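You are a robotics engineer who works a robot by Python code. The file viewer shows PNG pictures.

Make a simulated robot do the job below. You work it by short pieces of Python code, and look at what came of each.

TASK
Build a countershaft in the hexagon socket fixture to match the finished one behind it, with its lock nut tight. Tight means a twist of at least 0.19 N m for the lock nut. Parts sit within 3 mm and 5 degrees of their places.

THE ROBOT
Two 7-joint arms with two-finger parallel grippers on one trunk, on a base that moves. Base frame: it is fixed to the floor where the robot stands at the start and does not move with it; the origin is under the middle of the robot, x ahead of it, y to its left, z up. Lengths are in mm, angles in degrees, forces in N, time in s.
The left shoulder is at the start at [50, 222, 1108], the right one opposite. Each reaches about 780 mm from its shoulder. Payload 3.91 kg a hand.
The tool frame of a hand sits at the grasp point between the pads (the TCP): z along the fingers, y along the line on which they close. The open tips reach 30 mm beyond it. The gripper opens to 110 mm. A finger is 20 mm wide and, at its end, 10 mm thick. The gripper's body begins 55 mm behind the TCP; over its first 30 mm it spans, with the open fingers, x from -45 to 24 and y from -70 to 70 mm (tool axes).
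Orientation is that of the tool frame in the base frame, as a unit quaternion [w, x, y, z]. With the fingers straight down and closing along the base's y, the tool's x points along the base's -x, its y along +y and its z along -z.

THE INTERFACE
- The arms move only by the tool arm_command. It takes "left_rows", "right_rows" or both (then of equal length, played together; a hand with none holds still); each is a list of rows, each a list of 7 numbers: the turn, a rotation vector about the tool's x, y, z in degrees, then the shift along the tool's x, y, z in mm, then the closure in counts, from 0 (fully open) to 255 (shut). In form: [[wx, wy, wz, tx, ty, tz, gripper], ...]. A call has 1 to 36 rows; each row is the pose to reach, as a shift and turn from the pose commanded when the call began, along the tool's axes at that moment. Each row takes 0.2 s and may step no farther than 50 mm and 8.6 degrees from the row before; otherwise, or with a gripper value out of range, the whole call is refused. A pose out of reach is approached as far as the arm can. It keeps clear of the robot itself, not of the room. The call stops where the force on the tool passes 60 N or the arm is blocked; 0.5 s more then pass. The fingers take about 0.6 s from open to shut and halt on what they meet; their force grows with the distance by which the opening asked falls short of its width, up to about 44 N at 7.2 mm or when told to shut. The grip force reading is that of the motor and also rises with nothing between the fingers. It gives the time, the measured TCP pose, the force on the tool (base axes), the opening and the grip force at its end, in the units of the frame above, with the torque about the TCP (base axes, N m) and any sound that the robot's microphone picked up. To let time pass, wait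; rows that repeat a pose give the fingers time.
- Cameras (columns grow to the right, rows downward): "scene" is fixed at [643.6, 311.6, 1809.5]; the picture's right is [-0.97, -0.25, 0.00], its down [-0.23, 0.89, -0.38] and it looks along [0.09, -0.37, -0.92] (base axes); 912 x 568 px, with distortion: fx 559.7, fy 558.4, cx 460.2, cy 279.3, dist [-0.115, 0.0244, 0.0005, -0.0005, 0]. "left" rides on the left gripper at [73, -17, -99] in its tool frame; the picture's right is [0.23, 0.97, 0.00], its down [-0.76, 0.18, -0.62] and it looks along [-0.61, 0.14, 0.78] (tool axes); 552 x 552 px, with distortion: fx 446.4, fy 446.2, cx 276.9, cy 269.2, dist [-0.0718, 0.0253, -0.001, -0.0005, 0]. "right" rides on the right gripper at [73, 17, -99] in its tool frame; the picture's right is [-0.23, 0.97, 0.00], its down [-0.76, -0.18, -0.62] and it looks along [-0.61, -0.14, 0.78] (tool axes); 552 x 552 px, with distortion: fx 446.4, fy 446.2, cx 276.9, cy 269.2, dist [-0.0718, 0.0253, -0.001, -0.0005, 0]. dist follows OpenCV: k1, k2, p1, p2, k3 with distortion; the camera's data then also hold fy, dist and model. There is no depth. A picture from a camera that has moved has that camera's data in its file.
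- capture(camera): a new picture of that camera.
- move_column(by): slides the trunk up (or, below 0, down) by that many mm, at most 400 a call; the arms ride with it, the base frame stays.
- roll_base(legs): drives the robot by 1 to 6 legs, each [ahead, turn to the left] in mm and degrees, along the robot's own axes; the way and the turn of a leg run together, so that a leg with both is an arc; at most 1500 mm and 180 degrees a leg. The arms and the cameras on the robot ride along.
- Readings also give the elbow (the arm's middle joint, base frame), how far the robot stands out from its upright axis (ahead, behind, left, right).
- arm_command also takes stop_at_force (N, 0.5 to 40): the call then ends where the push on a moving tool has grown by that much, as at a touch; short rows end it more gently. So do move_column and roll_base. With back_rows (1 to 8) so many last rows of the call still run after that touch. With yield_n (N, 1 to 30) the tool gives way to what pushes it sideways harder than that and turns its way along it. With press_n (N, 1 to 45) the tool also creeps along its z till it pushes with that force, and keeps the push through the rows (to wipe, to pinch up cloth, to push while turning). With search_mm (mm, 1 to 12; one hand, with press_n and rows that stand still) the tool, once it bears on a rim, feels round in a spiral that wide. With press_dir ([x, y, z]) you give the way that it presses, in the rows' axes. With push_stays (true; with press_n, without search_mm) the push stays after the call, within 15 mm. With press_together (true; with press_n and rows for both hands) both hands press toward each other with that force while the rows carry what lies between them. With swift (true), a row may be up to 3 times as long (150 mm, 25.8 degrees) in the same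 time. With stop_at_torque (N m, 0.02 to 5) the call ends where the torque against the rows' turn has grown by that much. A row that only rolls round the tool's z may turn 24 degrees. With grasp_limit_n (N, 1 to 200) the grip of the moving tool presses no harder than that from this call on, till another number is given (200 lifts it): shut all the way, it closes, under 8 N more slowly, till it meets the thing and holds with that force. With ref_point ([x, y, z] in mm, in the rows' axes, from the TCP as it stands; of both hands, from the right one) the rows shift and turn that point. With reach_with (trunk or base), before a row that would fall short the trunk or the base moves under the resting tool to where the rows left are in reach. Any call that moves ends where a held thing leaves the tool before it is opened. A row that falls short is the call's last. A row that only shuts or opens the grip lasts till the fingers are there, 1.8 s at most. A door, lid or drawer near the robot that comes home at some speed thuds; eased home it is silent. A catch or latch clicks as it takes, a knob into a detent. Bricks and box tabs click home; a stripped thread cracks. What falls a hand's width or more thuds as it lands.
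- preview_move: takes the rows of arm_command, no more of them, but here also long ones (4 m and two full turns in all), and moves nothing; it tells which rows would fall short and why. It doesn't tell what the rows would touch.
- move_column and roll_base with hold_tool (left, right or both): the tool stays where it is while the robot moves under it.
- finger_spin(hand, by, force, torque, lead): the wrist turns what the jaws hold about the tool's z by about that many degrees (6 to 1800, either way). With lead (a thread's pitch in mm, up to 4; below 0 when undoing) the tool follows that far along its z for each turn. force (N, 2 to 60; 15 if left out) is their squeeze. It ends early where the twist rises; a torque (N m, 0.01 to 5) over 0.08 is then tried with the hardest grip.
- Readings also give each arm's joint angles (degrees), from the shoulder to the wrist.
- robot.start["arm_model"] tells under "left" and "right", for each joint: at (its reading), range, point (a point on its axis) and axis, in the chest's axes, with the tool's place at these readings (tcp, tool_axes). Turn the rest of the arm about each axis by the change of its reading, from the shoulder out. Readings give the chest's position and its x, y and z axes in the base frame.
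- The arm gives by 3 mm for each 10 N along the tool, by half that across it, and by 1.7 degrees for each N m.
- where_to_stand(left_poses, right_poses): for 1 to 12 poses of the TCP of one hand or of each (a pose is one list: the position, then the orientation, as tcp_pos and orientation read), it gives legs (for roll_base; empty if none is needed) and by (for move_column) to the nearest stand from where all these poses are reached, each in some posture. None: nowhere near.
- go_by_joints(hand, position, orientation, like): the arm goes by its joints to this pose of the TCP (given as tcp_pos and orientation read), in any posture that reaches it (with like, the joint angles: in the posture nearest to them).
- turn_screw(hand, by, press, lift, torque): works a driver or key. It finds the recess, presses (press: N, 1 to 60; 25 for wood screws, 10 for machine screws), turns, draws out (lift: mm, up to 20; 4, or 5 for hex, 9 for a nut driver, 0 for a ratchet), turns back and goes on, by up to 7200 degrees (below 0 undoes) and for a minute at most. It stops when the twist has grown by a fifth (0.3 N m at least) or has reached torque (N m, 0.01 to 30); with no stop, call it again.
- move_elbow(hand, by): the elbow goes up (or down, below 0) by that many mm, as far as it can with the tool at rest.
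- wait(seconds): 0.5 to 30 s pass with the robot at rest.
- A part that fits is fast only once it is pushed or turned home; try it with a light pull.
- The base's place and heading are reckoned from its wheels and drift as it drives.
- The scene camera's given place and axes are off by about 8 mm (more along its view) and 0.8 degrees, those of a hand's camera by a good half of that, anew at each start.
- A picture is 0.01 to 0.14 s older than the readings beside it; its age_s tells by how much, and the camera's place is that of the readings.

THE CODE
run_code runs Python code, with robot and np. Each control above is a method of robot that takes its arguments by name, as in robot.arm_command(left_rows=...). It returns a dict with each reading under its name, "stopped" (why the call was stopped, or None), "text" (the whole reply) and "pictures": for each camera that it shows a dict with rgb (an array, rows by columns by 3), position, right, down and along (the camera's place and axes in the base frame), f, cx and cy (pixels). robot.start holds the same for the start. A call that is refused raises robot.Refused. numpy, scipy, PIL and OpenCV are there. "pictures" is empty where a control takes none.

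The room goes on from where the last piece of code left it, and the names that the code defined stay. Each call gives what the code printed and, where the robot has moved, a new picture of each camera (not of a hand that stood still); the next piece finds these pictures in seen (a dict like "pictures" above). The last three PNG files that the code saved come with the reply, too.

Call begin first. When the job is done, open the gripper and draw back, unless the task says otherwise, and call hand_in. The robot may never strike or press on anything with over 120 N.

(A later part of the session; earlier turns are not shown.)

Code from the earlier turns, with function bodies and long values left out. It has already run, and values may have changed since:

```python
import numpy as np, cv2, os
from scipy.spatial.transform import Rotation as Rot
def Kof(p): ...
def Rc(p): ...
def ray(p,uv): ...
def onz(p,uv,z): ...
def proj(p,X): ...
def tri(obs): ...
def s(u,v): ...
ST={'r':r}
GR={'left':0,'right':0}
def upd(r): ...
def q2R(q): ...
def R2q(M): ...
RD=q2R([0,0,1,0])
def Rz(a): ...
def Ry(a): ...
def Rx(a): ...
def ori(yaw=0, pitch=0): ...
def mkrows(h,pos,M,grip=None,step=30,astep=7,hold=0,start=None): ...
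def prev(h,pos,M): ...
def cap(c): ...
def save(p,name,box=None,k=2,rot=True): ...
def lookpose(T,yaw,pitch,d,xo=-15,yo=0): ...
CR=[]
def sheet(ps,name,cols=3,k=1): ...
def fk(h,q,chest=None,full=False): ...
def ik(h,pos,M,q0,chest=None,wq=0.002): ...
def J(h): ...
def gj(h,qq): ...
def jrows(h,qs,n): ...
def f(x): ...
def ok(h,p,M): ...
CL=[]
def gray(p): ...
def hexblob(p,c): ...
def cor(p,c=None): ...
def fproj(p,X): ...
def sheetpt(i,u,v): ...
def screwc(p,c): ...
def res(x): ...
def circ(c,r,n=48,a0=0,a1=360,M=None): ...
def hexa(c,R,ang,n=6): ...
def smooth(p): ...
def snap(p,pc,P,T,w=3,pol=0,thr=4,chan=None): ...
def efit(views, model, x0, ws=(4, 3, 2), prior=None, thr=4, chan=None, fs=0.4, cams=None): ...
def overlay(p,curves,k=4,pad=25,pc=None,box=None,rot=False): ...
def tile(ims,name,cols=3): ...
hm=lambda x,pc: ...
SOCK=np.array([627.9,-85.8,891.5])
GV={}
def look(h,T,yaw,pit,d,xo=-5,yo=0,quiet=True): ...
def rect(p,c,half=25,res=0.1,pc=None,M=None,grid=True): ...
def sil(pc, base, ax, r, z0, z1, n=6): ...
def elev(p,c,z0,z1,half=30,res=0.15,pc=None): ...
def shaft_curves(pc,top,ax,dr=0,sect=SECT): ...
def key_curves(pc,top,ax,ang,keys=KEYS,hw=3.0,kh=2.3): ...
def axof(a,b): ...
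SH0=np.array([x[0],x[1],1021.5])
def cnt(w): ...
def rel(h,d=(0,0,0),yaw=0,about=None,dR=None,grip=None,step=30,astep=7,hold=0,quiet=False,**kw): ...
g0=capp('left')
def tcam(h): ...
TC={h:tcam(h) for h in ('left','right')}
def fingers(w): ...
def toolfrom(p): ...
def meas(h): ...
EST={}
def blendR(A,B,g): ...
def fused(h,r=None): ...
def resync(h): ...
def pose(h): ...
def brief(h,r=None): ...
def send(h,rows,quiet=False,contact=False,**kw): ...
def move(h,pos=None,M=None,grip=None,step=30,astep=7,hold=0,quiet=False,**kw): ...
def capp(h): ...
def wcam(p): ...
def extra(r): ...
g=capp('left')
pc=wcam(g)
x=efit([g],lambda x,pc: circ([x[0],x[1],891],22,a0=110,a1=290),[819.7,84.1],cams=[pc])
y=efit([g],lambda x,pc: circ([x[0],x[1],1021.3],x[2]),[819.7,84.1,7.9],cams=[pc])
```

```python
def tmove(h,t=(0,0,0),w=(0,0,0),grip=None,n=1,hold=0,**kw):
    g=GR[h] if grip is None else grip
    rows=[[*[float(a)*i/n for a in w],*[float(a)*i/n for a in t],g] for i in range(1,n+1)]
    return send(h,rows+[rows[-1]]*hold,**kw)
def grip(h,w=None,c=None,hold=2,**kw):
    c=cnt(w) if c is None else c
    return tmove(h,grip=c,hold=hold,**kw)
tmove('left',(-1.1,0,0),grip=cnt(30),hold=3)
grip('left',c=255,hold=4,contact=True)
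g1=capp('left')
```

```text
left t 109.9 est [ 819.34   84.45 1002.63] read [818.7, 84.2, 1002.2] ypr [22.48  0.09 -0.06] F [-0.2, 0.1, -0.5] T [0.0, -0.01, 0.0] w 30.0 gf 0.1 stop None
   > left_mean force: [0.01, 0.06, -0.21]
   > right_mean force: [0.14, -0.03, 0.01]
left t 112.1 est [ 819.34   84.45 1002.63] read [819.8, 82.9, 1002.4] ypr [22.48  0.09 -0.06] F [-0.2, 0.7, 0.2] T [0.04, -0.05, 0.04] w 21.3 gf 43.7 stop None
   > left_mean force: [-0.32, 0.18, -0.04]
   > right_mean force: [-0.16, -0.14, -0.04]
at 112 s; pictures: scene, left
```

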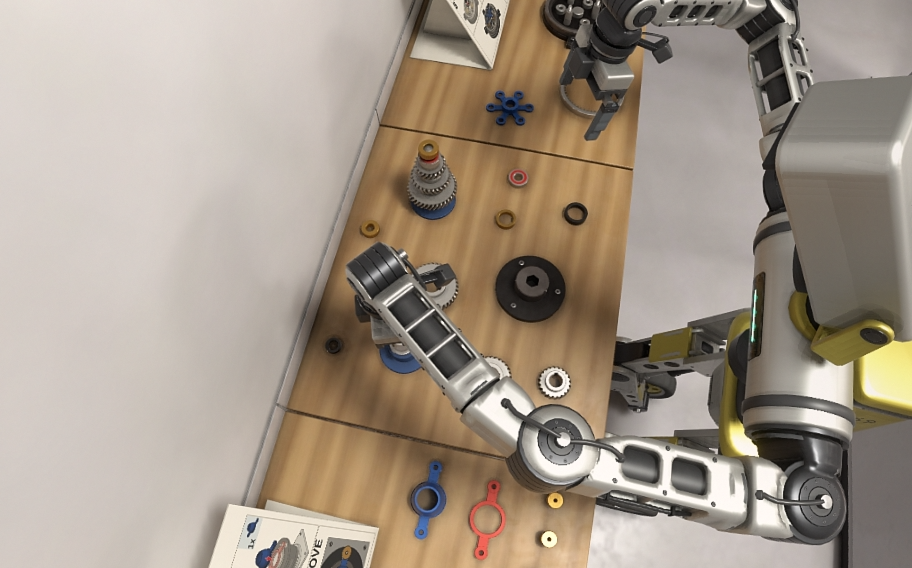

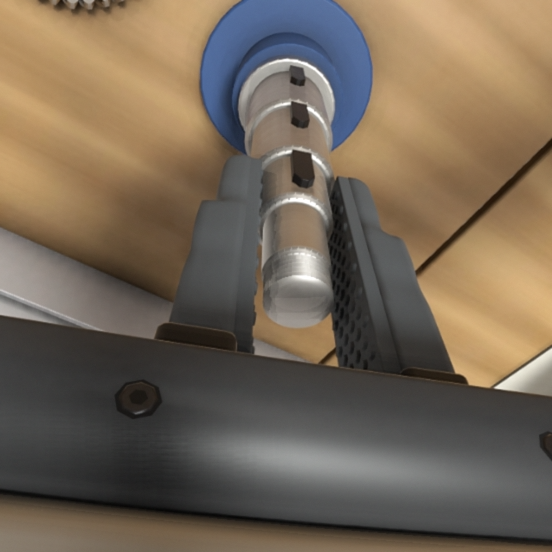

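```python
rel('left',(0,0,15),step=4,hold=2)
rel('left',(0,0,40),step=6,hold=3)
g2=capp('left')
```

```text
left t 113.4 est [ 819.76   84.24 1017.82] read [821.0, 83.6, 1018.4] ypr [22.45  0.1  -0.07] F [-0.8, -0.4, -7.7] T [0.03, 0.05, 0.02] w 21.3 gf 44.1 stop None
   > left_mean force: [-0.22, -0.43, -7.73]
   > right_mean force: [0.03, -0.02, -0.18]
left t 115.5 est [ 820.25   84.09 1058.12] read [822.2, 83.5, 1059.3] ypr [22.48  0.13 -0.07] F [-0.7, -0.3, -6.6] T [0.0, 0.01, 0.01] w 21.3 gf 43.8 stop None
   > left_mean force: [-0.05, -0.13, -7.55]
   > right_mean force: [0.08, 0.02, -0.22]
at 116 s; pictures: scene, left
```

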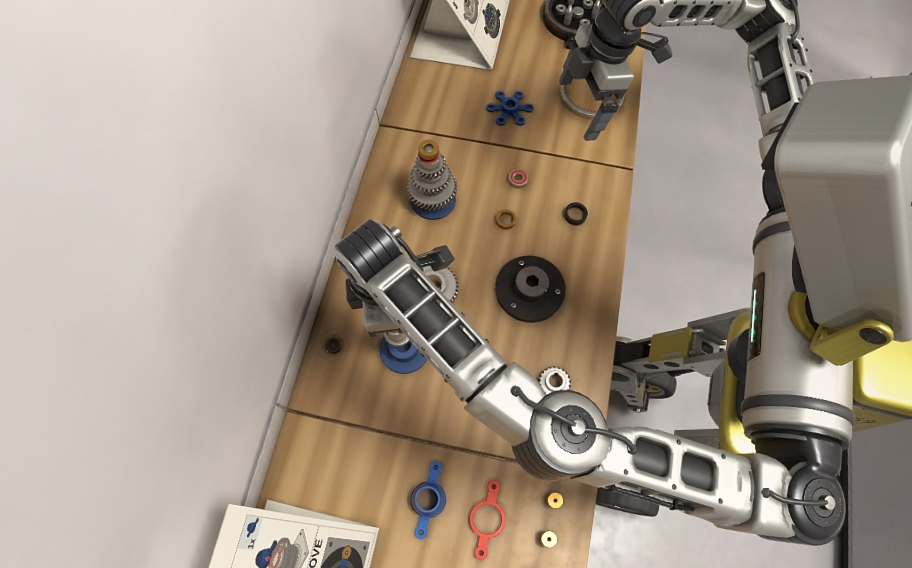

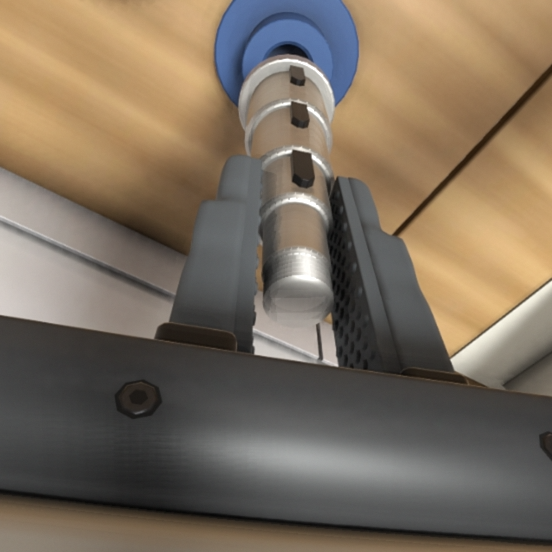

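```python
rel('left',(-15,-8,20),step=10,quiet=True)
move('left',[SOCK[0],SOCK[1],1075],ori(22.5,0),step=20,hold=2)
move('right',[600,-280,1030],ori(70,35),quiet=True)
p,M=lookpose([SOCK[0],SOCK[1],905],80,45,75,xo=-20); print(p)
if ok('right',p,M): move('right',p,M,hold=2)
h0=capp('right'); save(h0,'a.png',(130,60,450,400),3.5)
```

```text
left t 119.9 est [ 627.92  -85.88 1075.06] read [628.0, -86.2, 1075.3] ypr [22.45  0.03 -0.02] F [0.2, 0.4, -7.5] T [0.0, 0.03, -0.01] w 21.3 gf 43.7 stop None
   > left_mean force: [-0.6, -0.04, -7.36]
   > right_mean force: [0.09, -0.16, 0.29]
[ 616.24 -151.95  943.89]
right t 123.9 est [ 615.69 -151.8   943.69] read [614.6, -151.5, 943.3] ypr [ 80.13 -44.95   0.04] F [-0.2, -0.2, 0.1] T [-0.01, 0.03, -0.03] w 110.0 gf 0.1 stop None
   > left_mean force: [0.01, -0.25, -7.34]
   > right_mean force: [0.18, 0.17, -0.05]
at 124 s; pictures: scene, right, left, a.png
```

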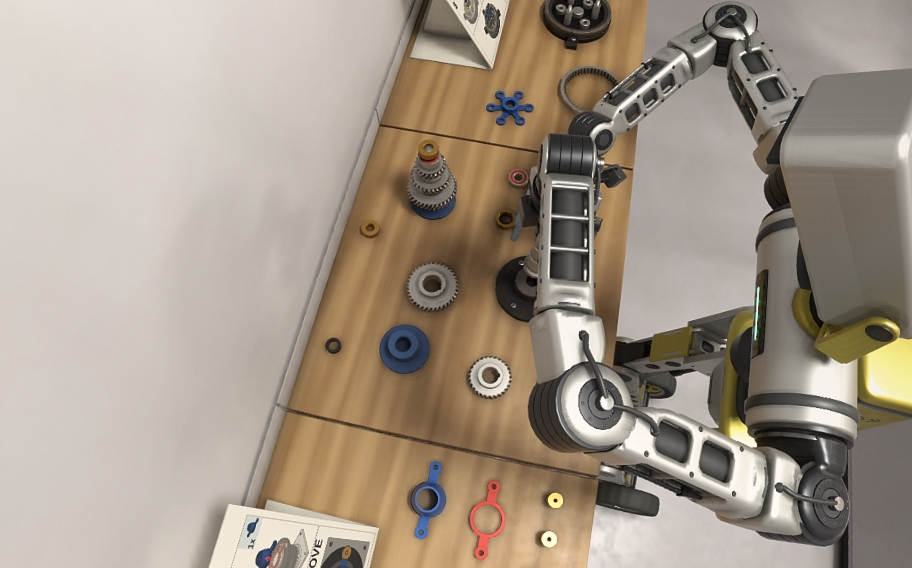

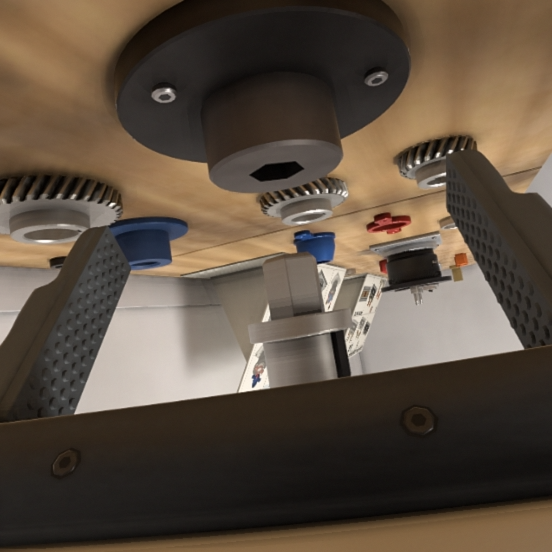

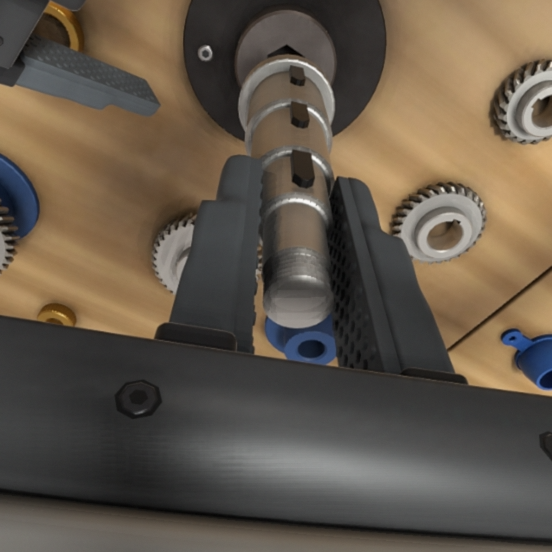

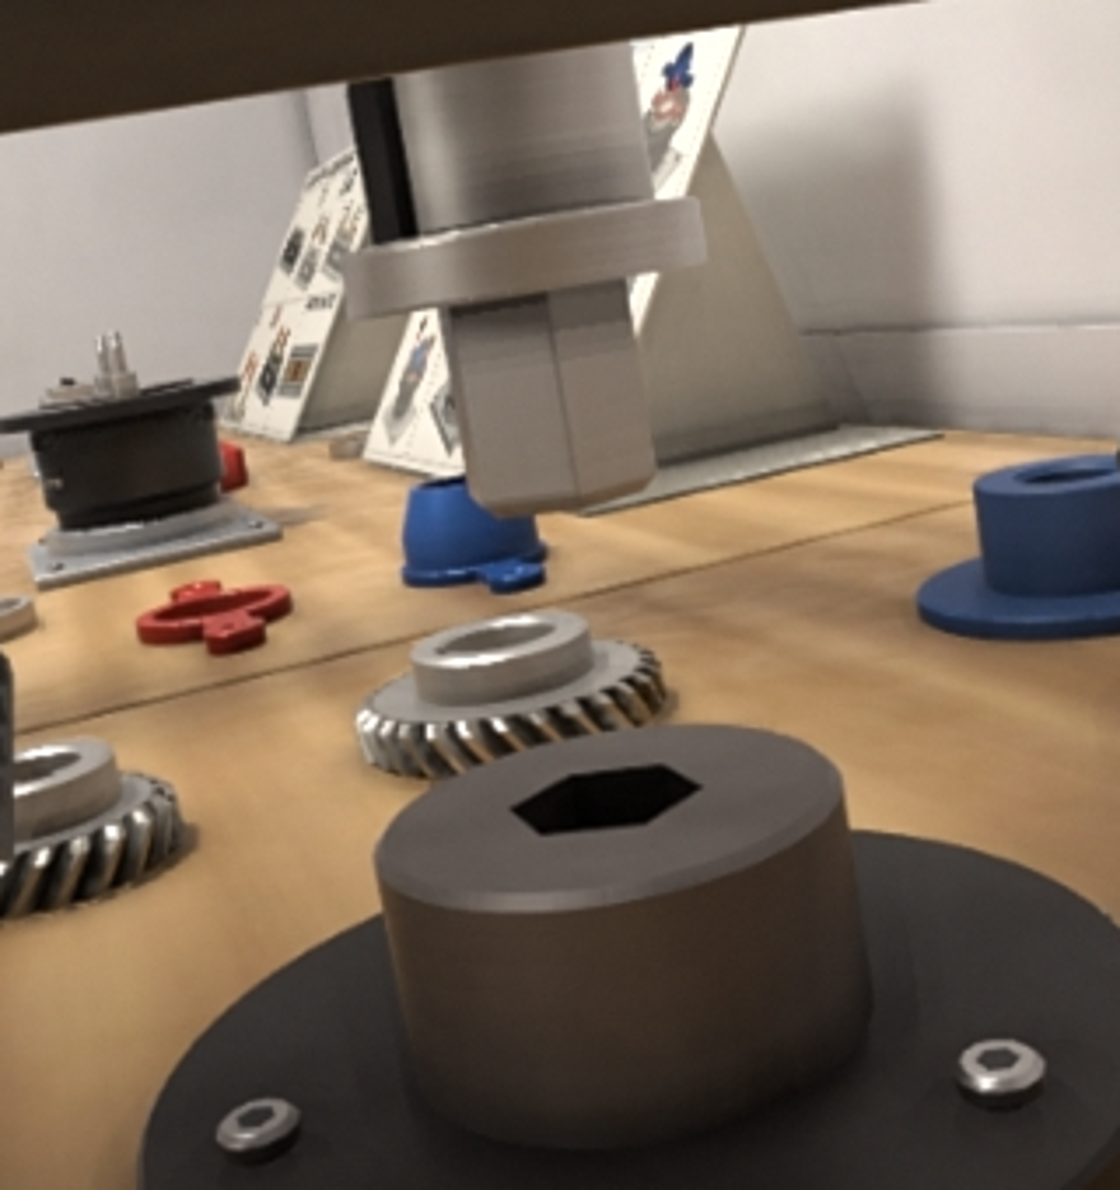

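```python
move('left',[SOCK[0],SOCK[1],1045],ori(32.35,0),step=10,hold=3)
h1=capp('right')
def socket_cam(p):
    # shift the camera so that the socket fits its known place
    pc=wcam(p); x=efit([p],lambda x,pc: hexa(SOCK+[x[0],x[1],0],12.72,32.55),[0,0],ws=(5,3,2),cams=[pc]); 
    pc=dict(pc); pc['position']=pc['position']-np.r_[x,0]; return pc,x
pc,x=socket_cam(h1); print(x,efit.med)
tile([elev(h1,SOCK,875,950,half=32,res=0.07,pc=pc)],'a.png')
```

```text
left t 125.4 est [ 628.    -86.08 1044.94] read [628.4, -87.2, 1044.7] ypr [32.36  0.06  0.04] F [0.4, 0.2, -7.3] T [0.01, -0.02, 0.01] w 21.3 gf 44.1 stop None
   > left_mean force: [-0.1, 0.38, -7.69]
   > right_mean force: [0.0, 0.01, 0.15]
[2.53 1.67] 0.08667211902614427
at 125 s; pictures: scene, left, a.png
```

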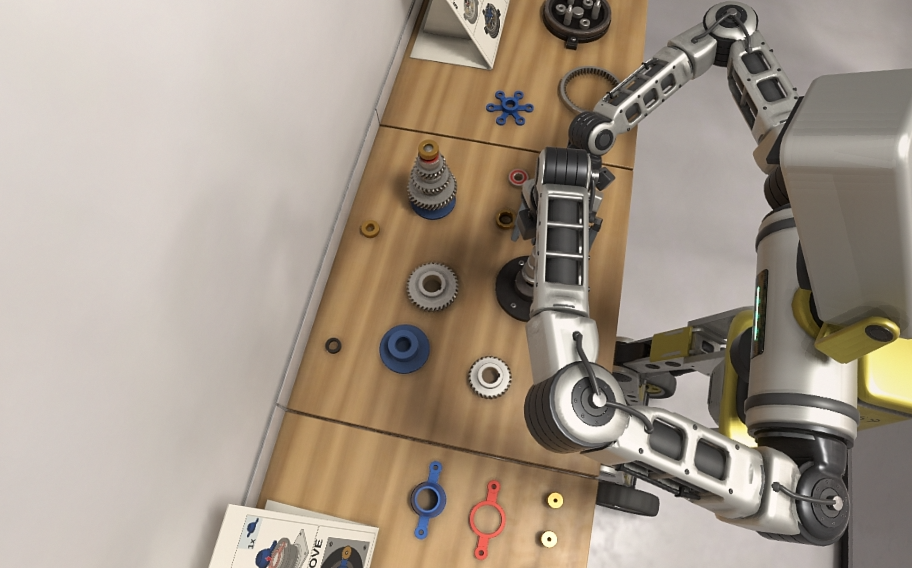

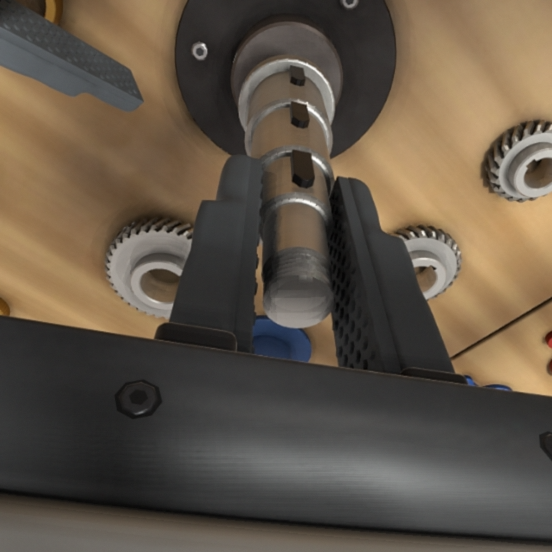

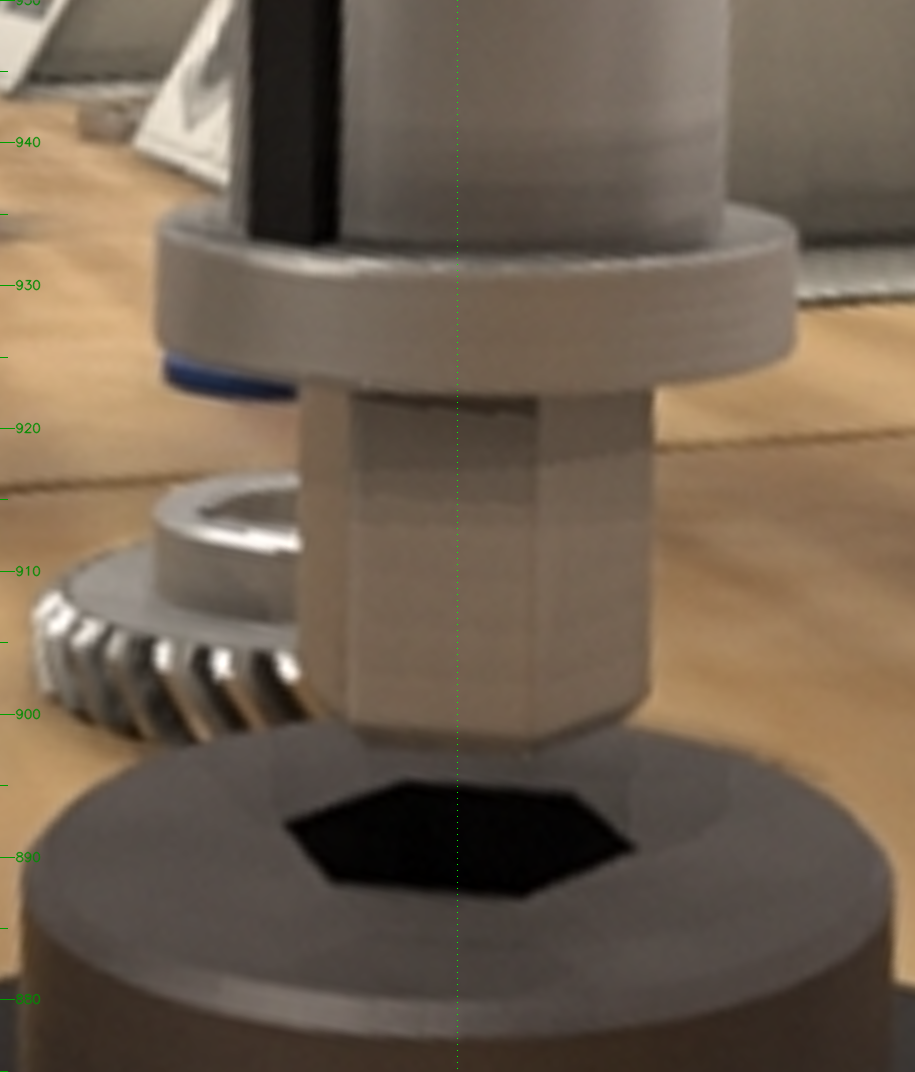

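```python
def socket_cam(p):
    pc=cor(p); x=efit([p],lambda x,pc: hexa(SOCK+[x[0],x[1],0],12.72,32.55),[0,0],ws=(6,4,3,2),cams=[pc]); 
    pc=dict(pc); pc['position']=pc['position']-np.r_[x,0]; return pc,x
p,M=lookpose([SOCK[0],SOCK[1],905],135,42,80,xo=-20); print(p)
pm,Mm=lookpose([SOCK[0],SOCK[1],905],108,43,80,xo=-20)
if ok('right',p,M):
    move('right',pm,Mm,quiet=True); move('right',p,M,hold=2)
h2=capp('right')
ims=[]
for h in (h1,h2):
    pc,x=socket_cam(h); v=SOCK-pc['position']; print(x,efit.med,np.degrees(np.arctan2(v[1],v[0])))
    ims.append(elev(h,SOCK,880,945,half=28,res=0.07,pc=pc))
tile(ims,'a.png')
```

```text
[ 676.26 -134.16  951.07]
right t 128.2 est [ 676.25 -133.97  951.42] read [676.2, -133.2, 952.8] ypr [134.97 -42.04   0.03] F [0.2, -0.3, -0.4] T [0.0, -0.01, 0.01] w 110.0 gf 0.2 stop None
   > left_mean force: [-0.07, -0.01, -7.53]
   > right_mean force: [-0.18, -0.14, 0.4]
[1.22 0.81] 0.08958541900880318 74.08289585935765
[0.52 0.03] 0.08614113036476215 129.73351417915003
at 128 s; pictures: scene, right, a.png
```

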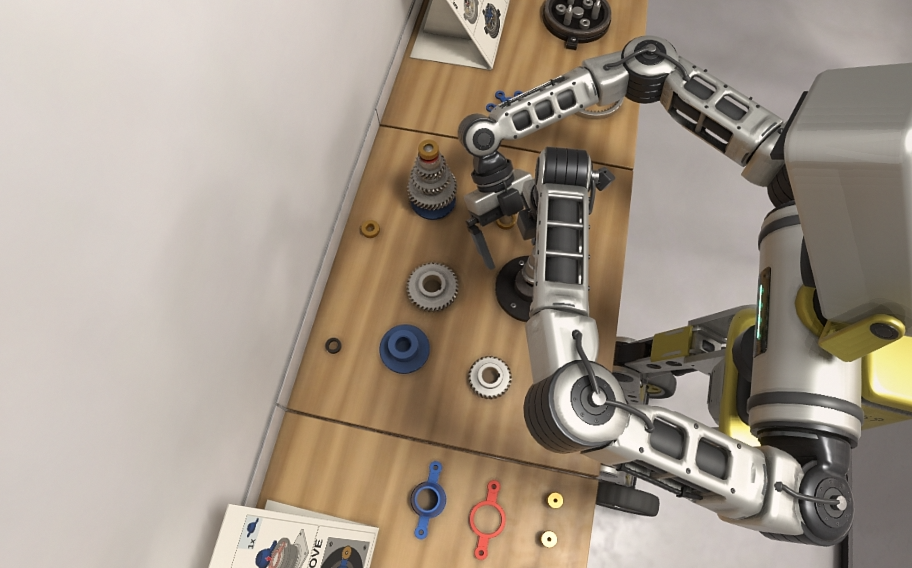

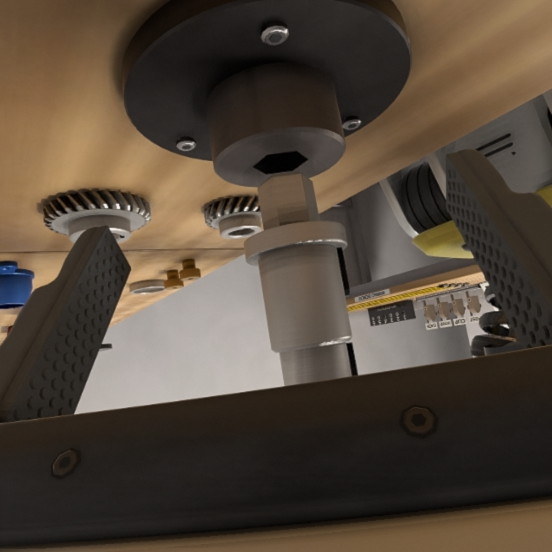

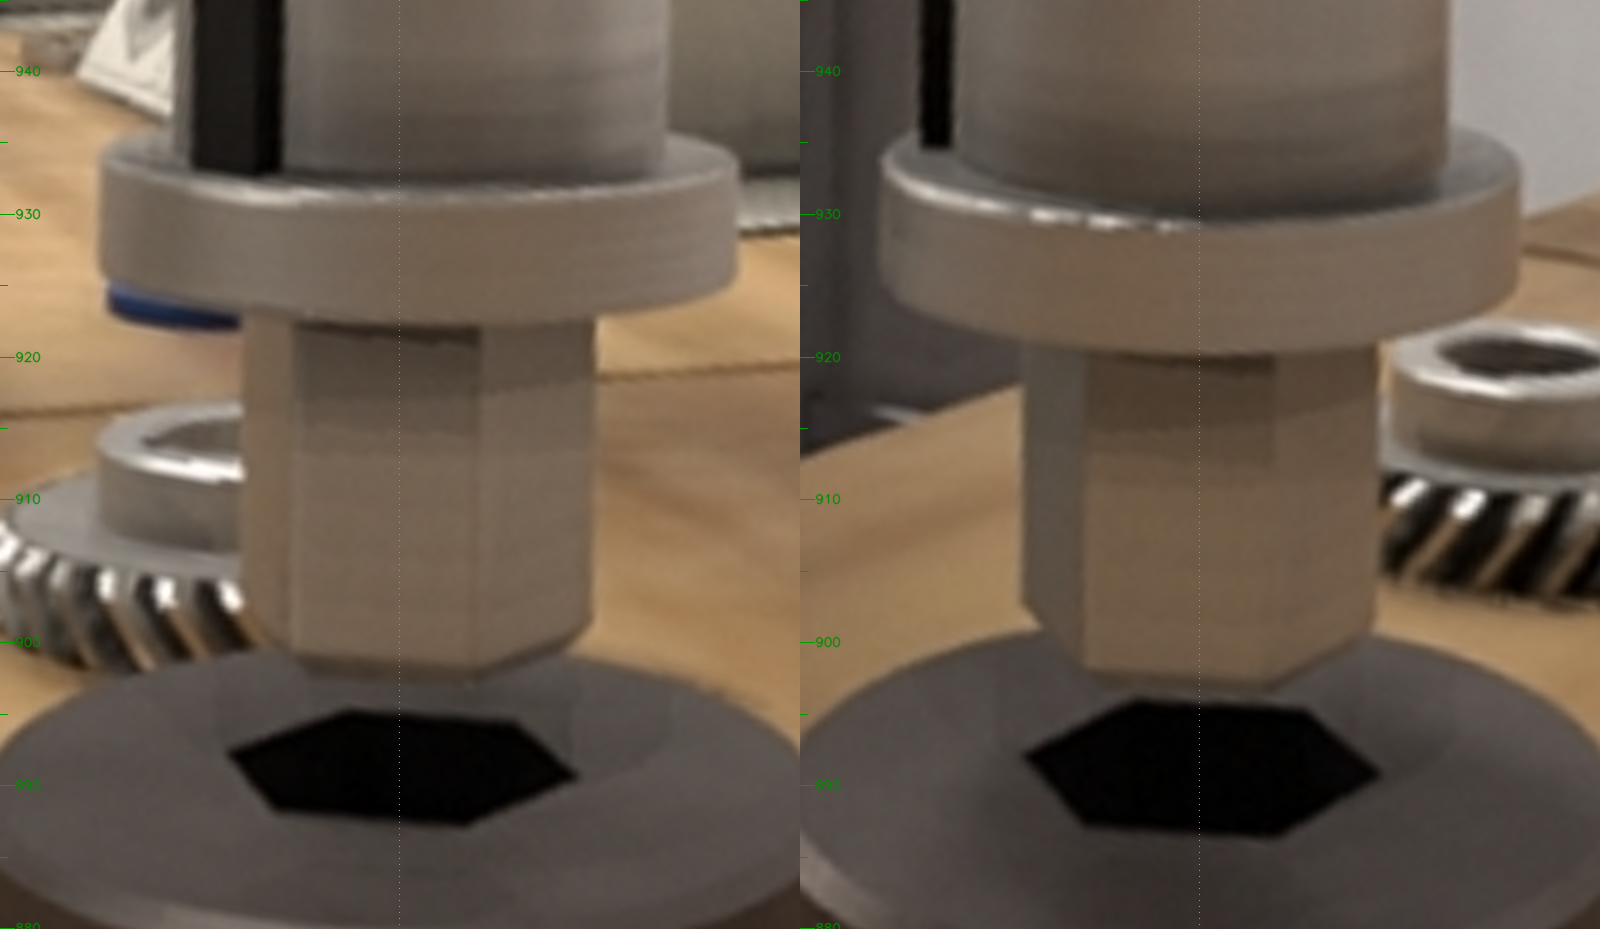

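```python
rel('left',(-0.7,1.15,-6),step=3,hold=3)
h3=capp('right'); pc,x=socket_cam(h2); print(h3['position']-h2['position'])
pc3=cor(h3); pc3['position']=pc3['position']-np.r_[x,0]
tile([elev(h3,SOCK,880,935,half=28,res=0.07,pc=pc3)],'a.png')
```

```text
left t 129.5 est [ 627.4   -85.04 1038.83] read [627.8, -85.5, 1038.4] ypr [32.37  0.09  0.07] F [0.1, -0.4, -8.0] T [-0.01, 0.0, 0.0] w 21.3 gf 43.6 stop None
   > left_mean force: [-0.03, 0.37, -7.66]
   > right_mean force: [-0.28, -0.25, -0.32]
[ 0.  -0.3  0. ]
at 130 s; pictures: scene, left, a.png
```

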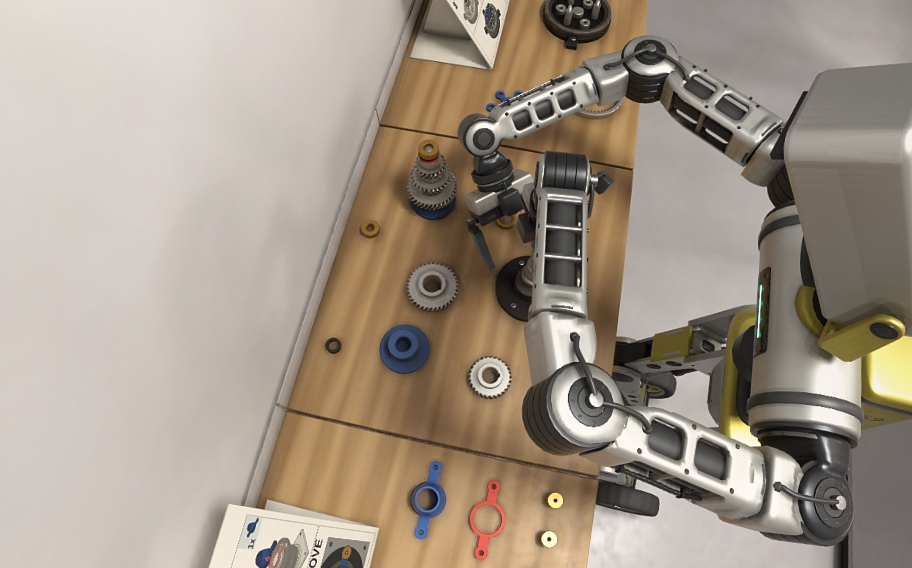

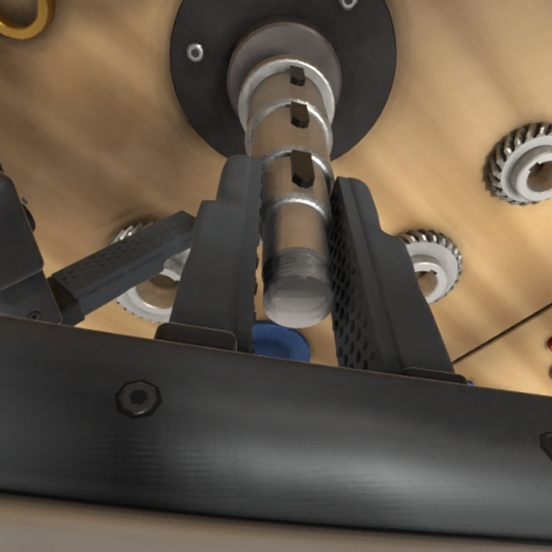

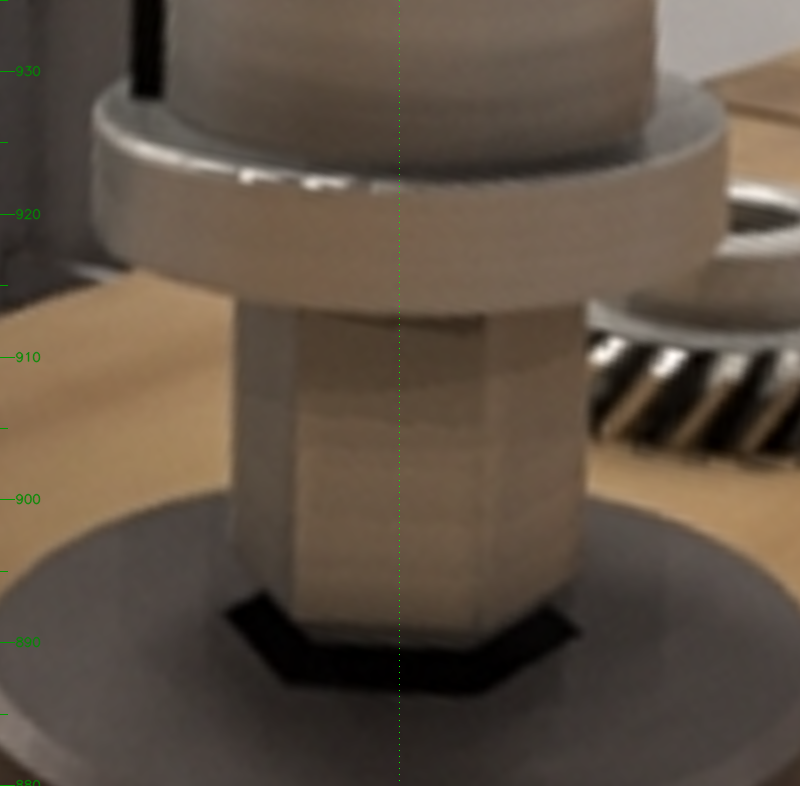

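```python
rel('left',(-0.25,-0.2,0),quiet=True)
rel('left',(0,0,-12),step=1.5,hold=2,stop_at_force=6)
h3=capp('right'); pc3=cor(h3); pc3['position']=pc3['position']-np.r_[x,0]
tile([elev(h3,SOCK,880,935,half=28,res=0.07,pc=pc3)],'a.png')
```

```text
left t 132.2 est [ 627.56  -85.52 1027.02] read [628.3, -86.5, 1027.7] ypr [32.39  0.09  0.12] F [-2.2, 0.1, -7.6] T [-0.01, 0.13, -0.03] w 21.3 gf 44.3 stop None
   > left_mean force: [-0.89, 0.05, -7.38]
   > right_mean force: [0.36, 0.19, 0.14]
at 132 s; pictures: scene, left, a.png
```

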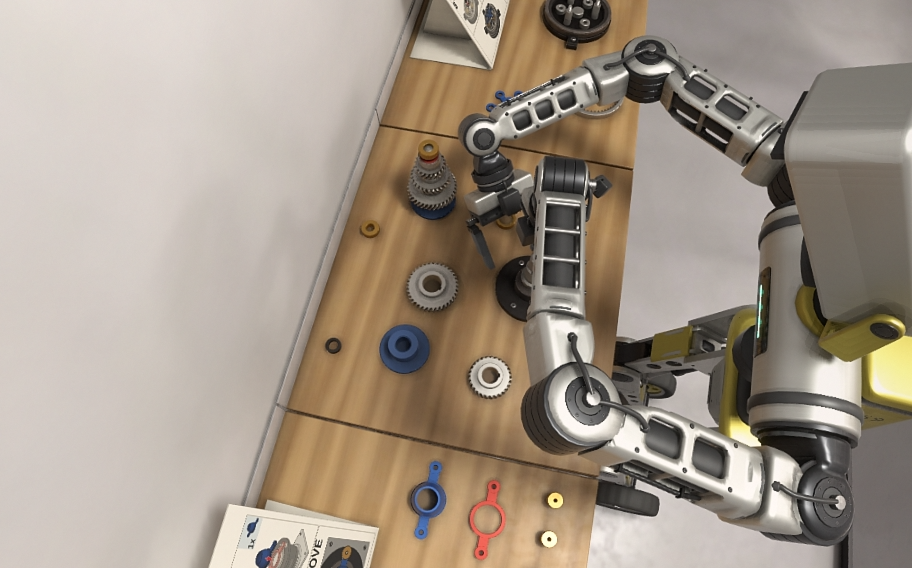

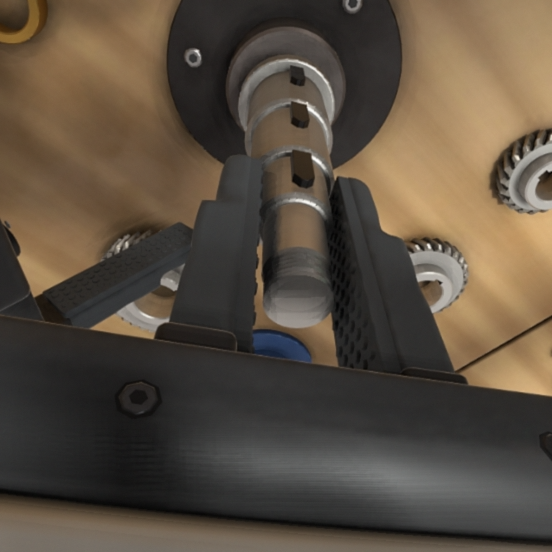

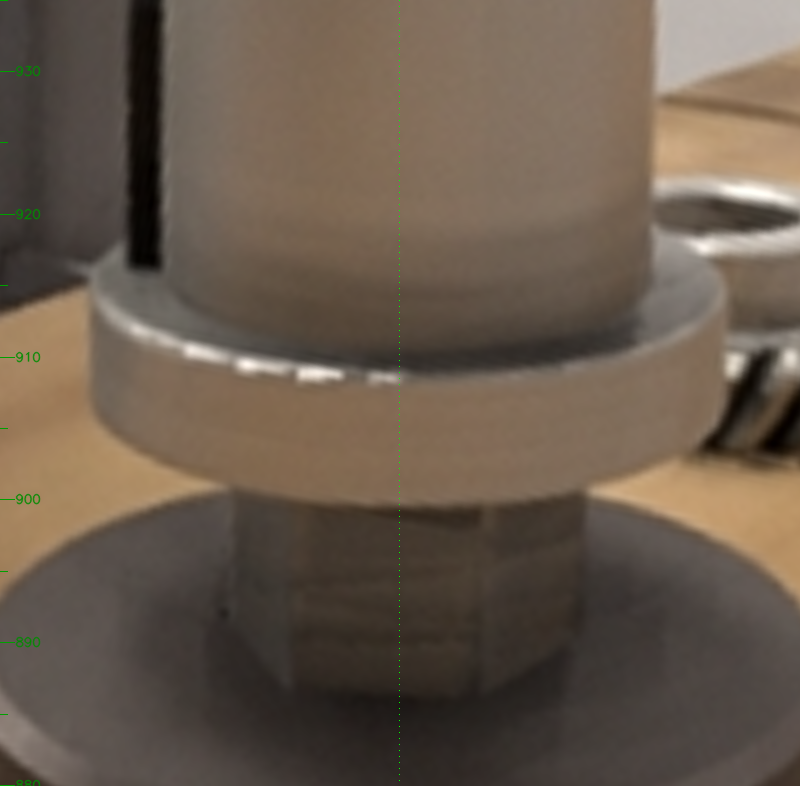

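```python
rel('left',(-0.4,0,0),quiet=True)
rel('left',(0,0,-21),step=1.5,hold=2,stop_at_force=10)
h3=capp('right'); pc3=cor(h3); pc3['position']=pc3['position']-np.r_[x,0]
tile([elev(h3,SOCK,880,935,half=28,res=0.07,pc=pc3)],'a.png')
```

```text
left t 136.1 est [ 627.6  -85.9 1010. ] read [627.6, -85.9, 1010.0] ypr [32.41 -0.14  0.08] F [-0.2, -0.7, -5.3] T [-0.11, 0.05, -0.01] w 21.3 gf 43.9 stop stopped in row 16 (left hand): the force on the tool changed by as much as was asked; the commanded pose now lies on the row's line, as far along as the tool got
   > left_mean force: [-0.41, 0.72, 3.3]
   > right_mean force: [-0.55, -0.71, 0.27]
   > stopped in row 16 (left hand): the force on the tool changed by as much as was asked; the commanded pose now lies on the row's line, as far along as the tool got
at 136 s; pictures: scene, left, a.png
```

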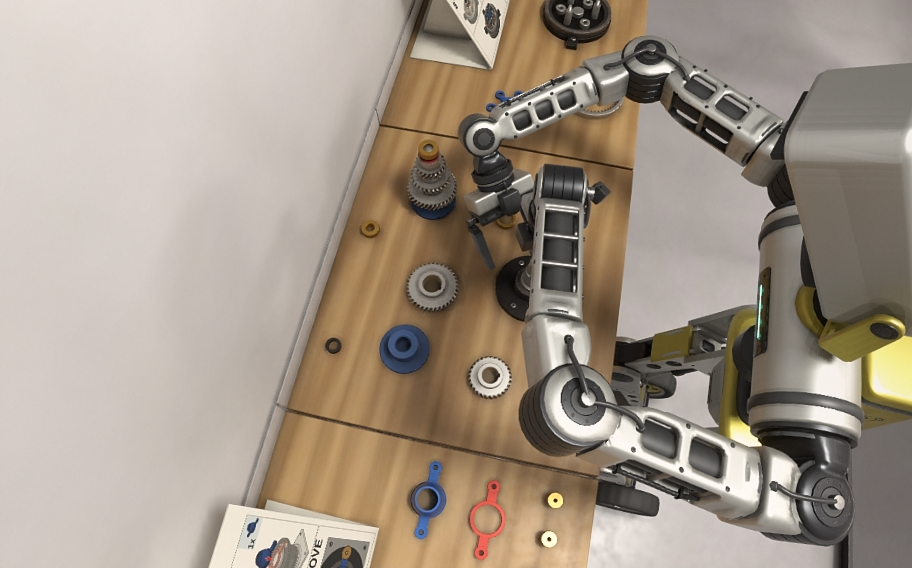

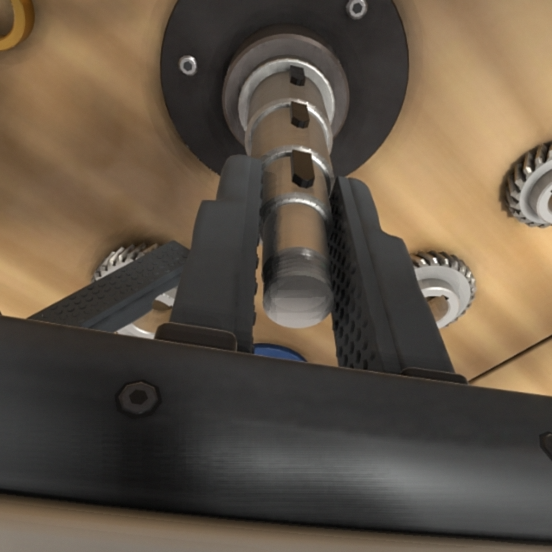

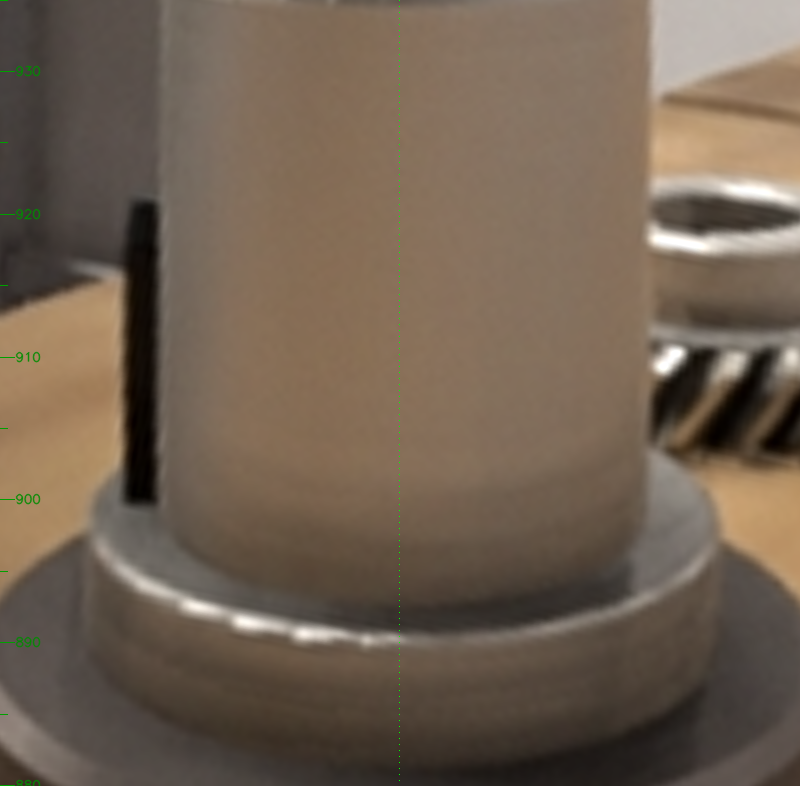

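```python
grip('left',50,hold=3)
g3=capp('left')
rel('left',(0,0,80),step=20,quiet=True)
move('left',[620,120,1100],ori(0,10),grip=0)
S2=[]
for yaw in (120,80,40):
    p,M=lookpose([SOCK[0],SOCK[1],975],yaw,42,95,xo=-20)
    if ok('right',p,M): move('right',p,M,hold=2,quiet=True); S2.append(capp('right'))
SHT=np.r_[SOCK[:2],1029.5]
tile([elev(p,SHT,880,1040) for p in S2],'a.png',4)
```

```text
left t 138.0 est [ 628.35  -85.95 1009.6 ] read [629.1, -86.0, 1009.2] ypr [32.41 -0.14  0.08] F [0.3, -0.2, 0.0] T [0.02, 0.0, -0.04] w 50.4 gf 0.2 stop None
   > left_mean force: [0.06, -0.02, -0.62]
   > right_mean force: [-0.22, -0.03, -0.08]
left t 141.0 est [ 620.42  120.45 1100.05] read [621.7, 121.8, 1100.2] ypr [ -0.05 -10.02  -0.08] F [0.1, -0.7, 0.2] T [0.02, -0.04, -0.01] w 109.9 gf 0.1 stop None
NOT [ 568. -136. 1032.] right hand would fall short: row 5, 6 (row 5: joint 4 at its end (1 is at the shoulder); short by 4.0 mm and 3.0 degrees; the last pose is in reach with the trunk moved by -100.0 mm; with reach_with the robot looks for a place from which the rows are in reach)
at 144 s; pictures: scene, right, left, a.png
```

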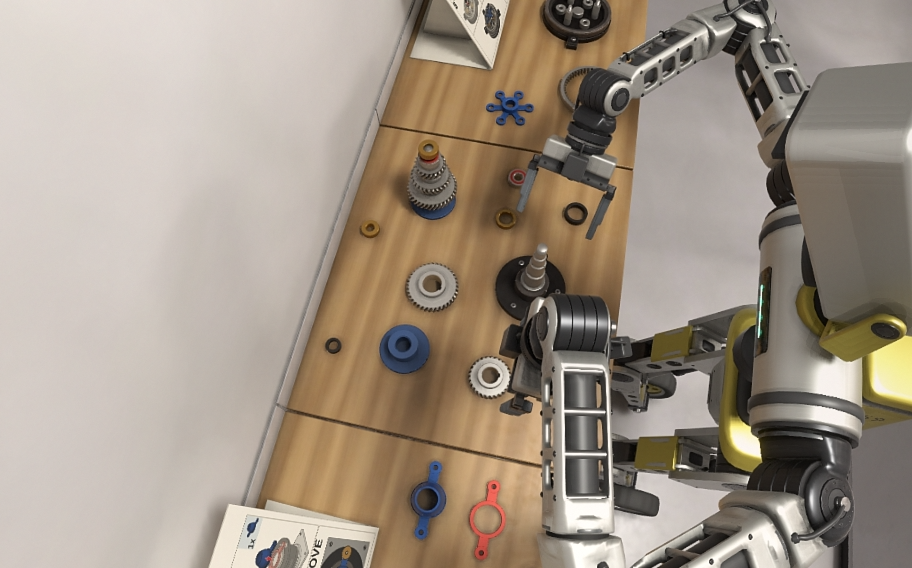

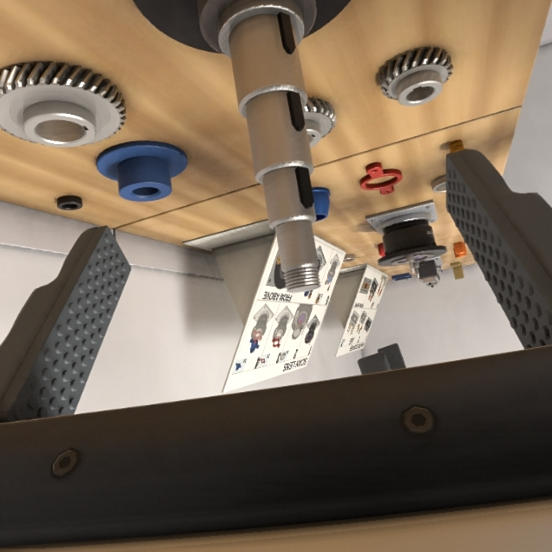

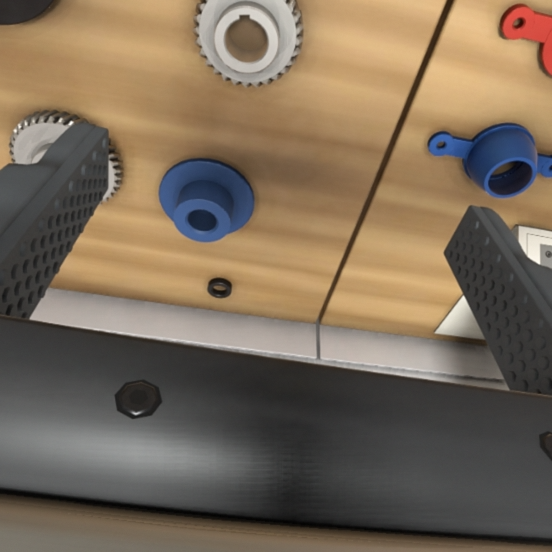

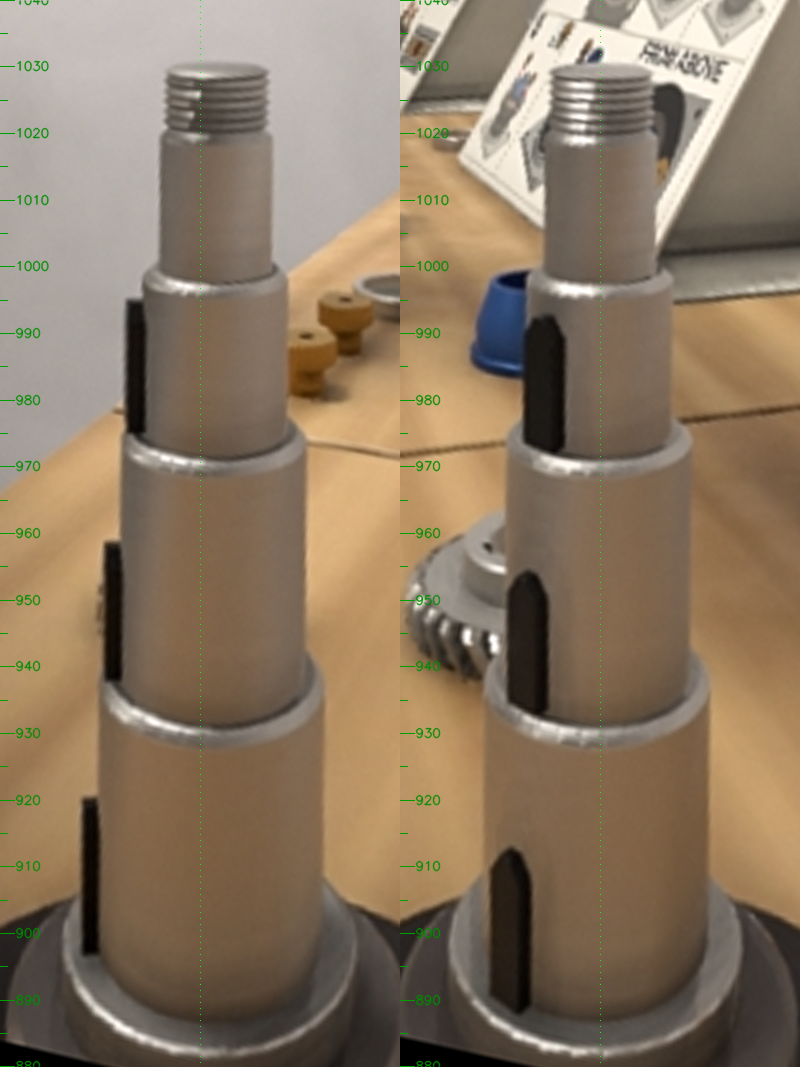

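```python
move('right',[680,-170,1080],ori(60,20),quiet=True)
move('right',[770,-80,1070],ori(50,5),quiet=True)
GV['big']=[look('right',[801,-44,872],y,pt,d) for y,pt,d in [(50,0,90),(90,0,80),(15,0,80)]]
GV['big']=[v for v in GV['big'] if v]
sheet(GV['big'],'a.png')
```

```text
at 153 s; pictures: scene, right, a.png
```

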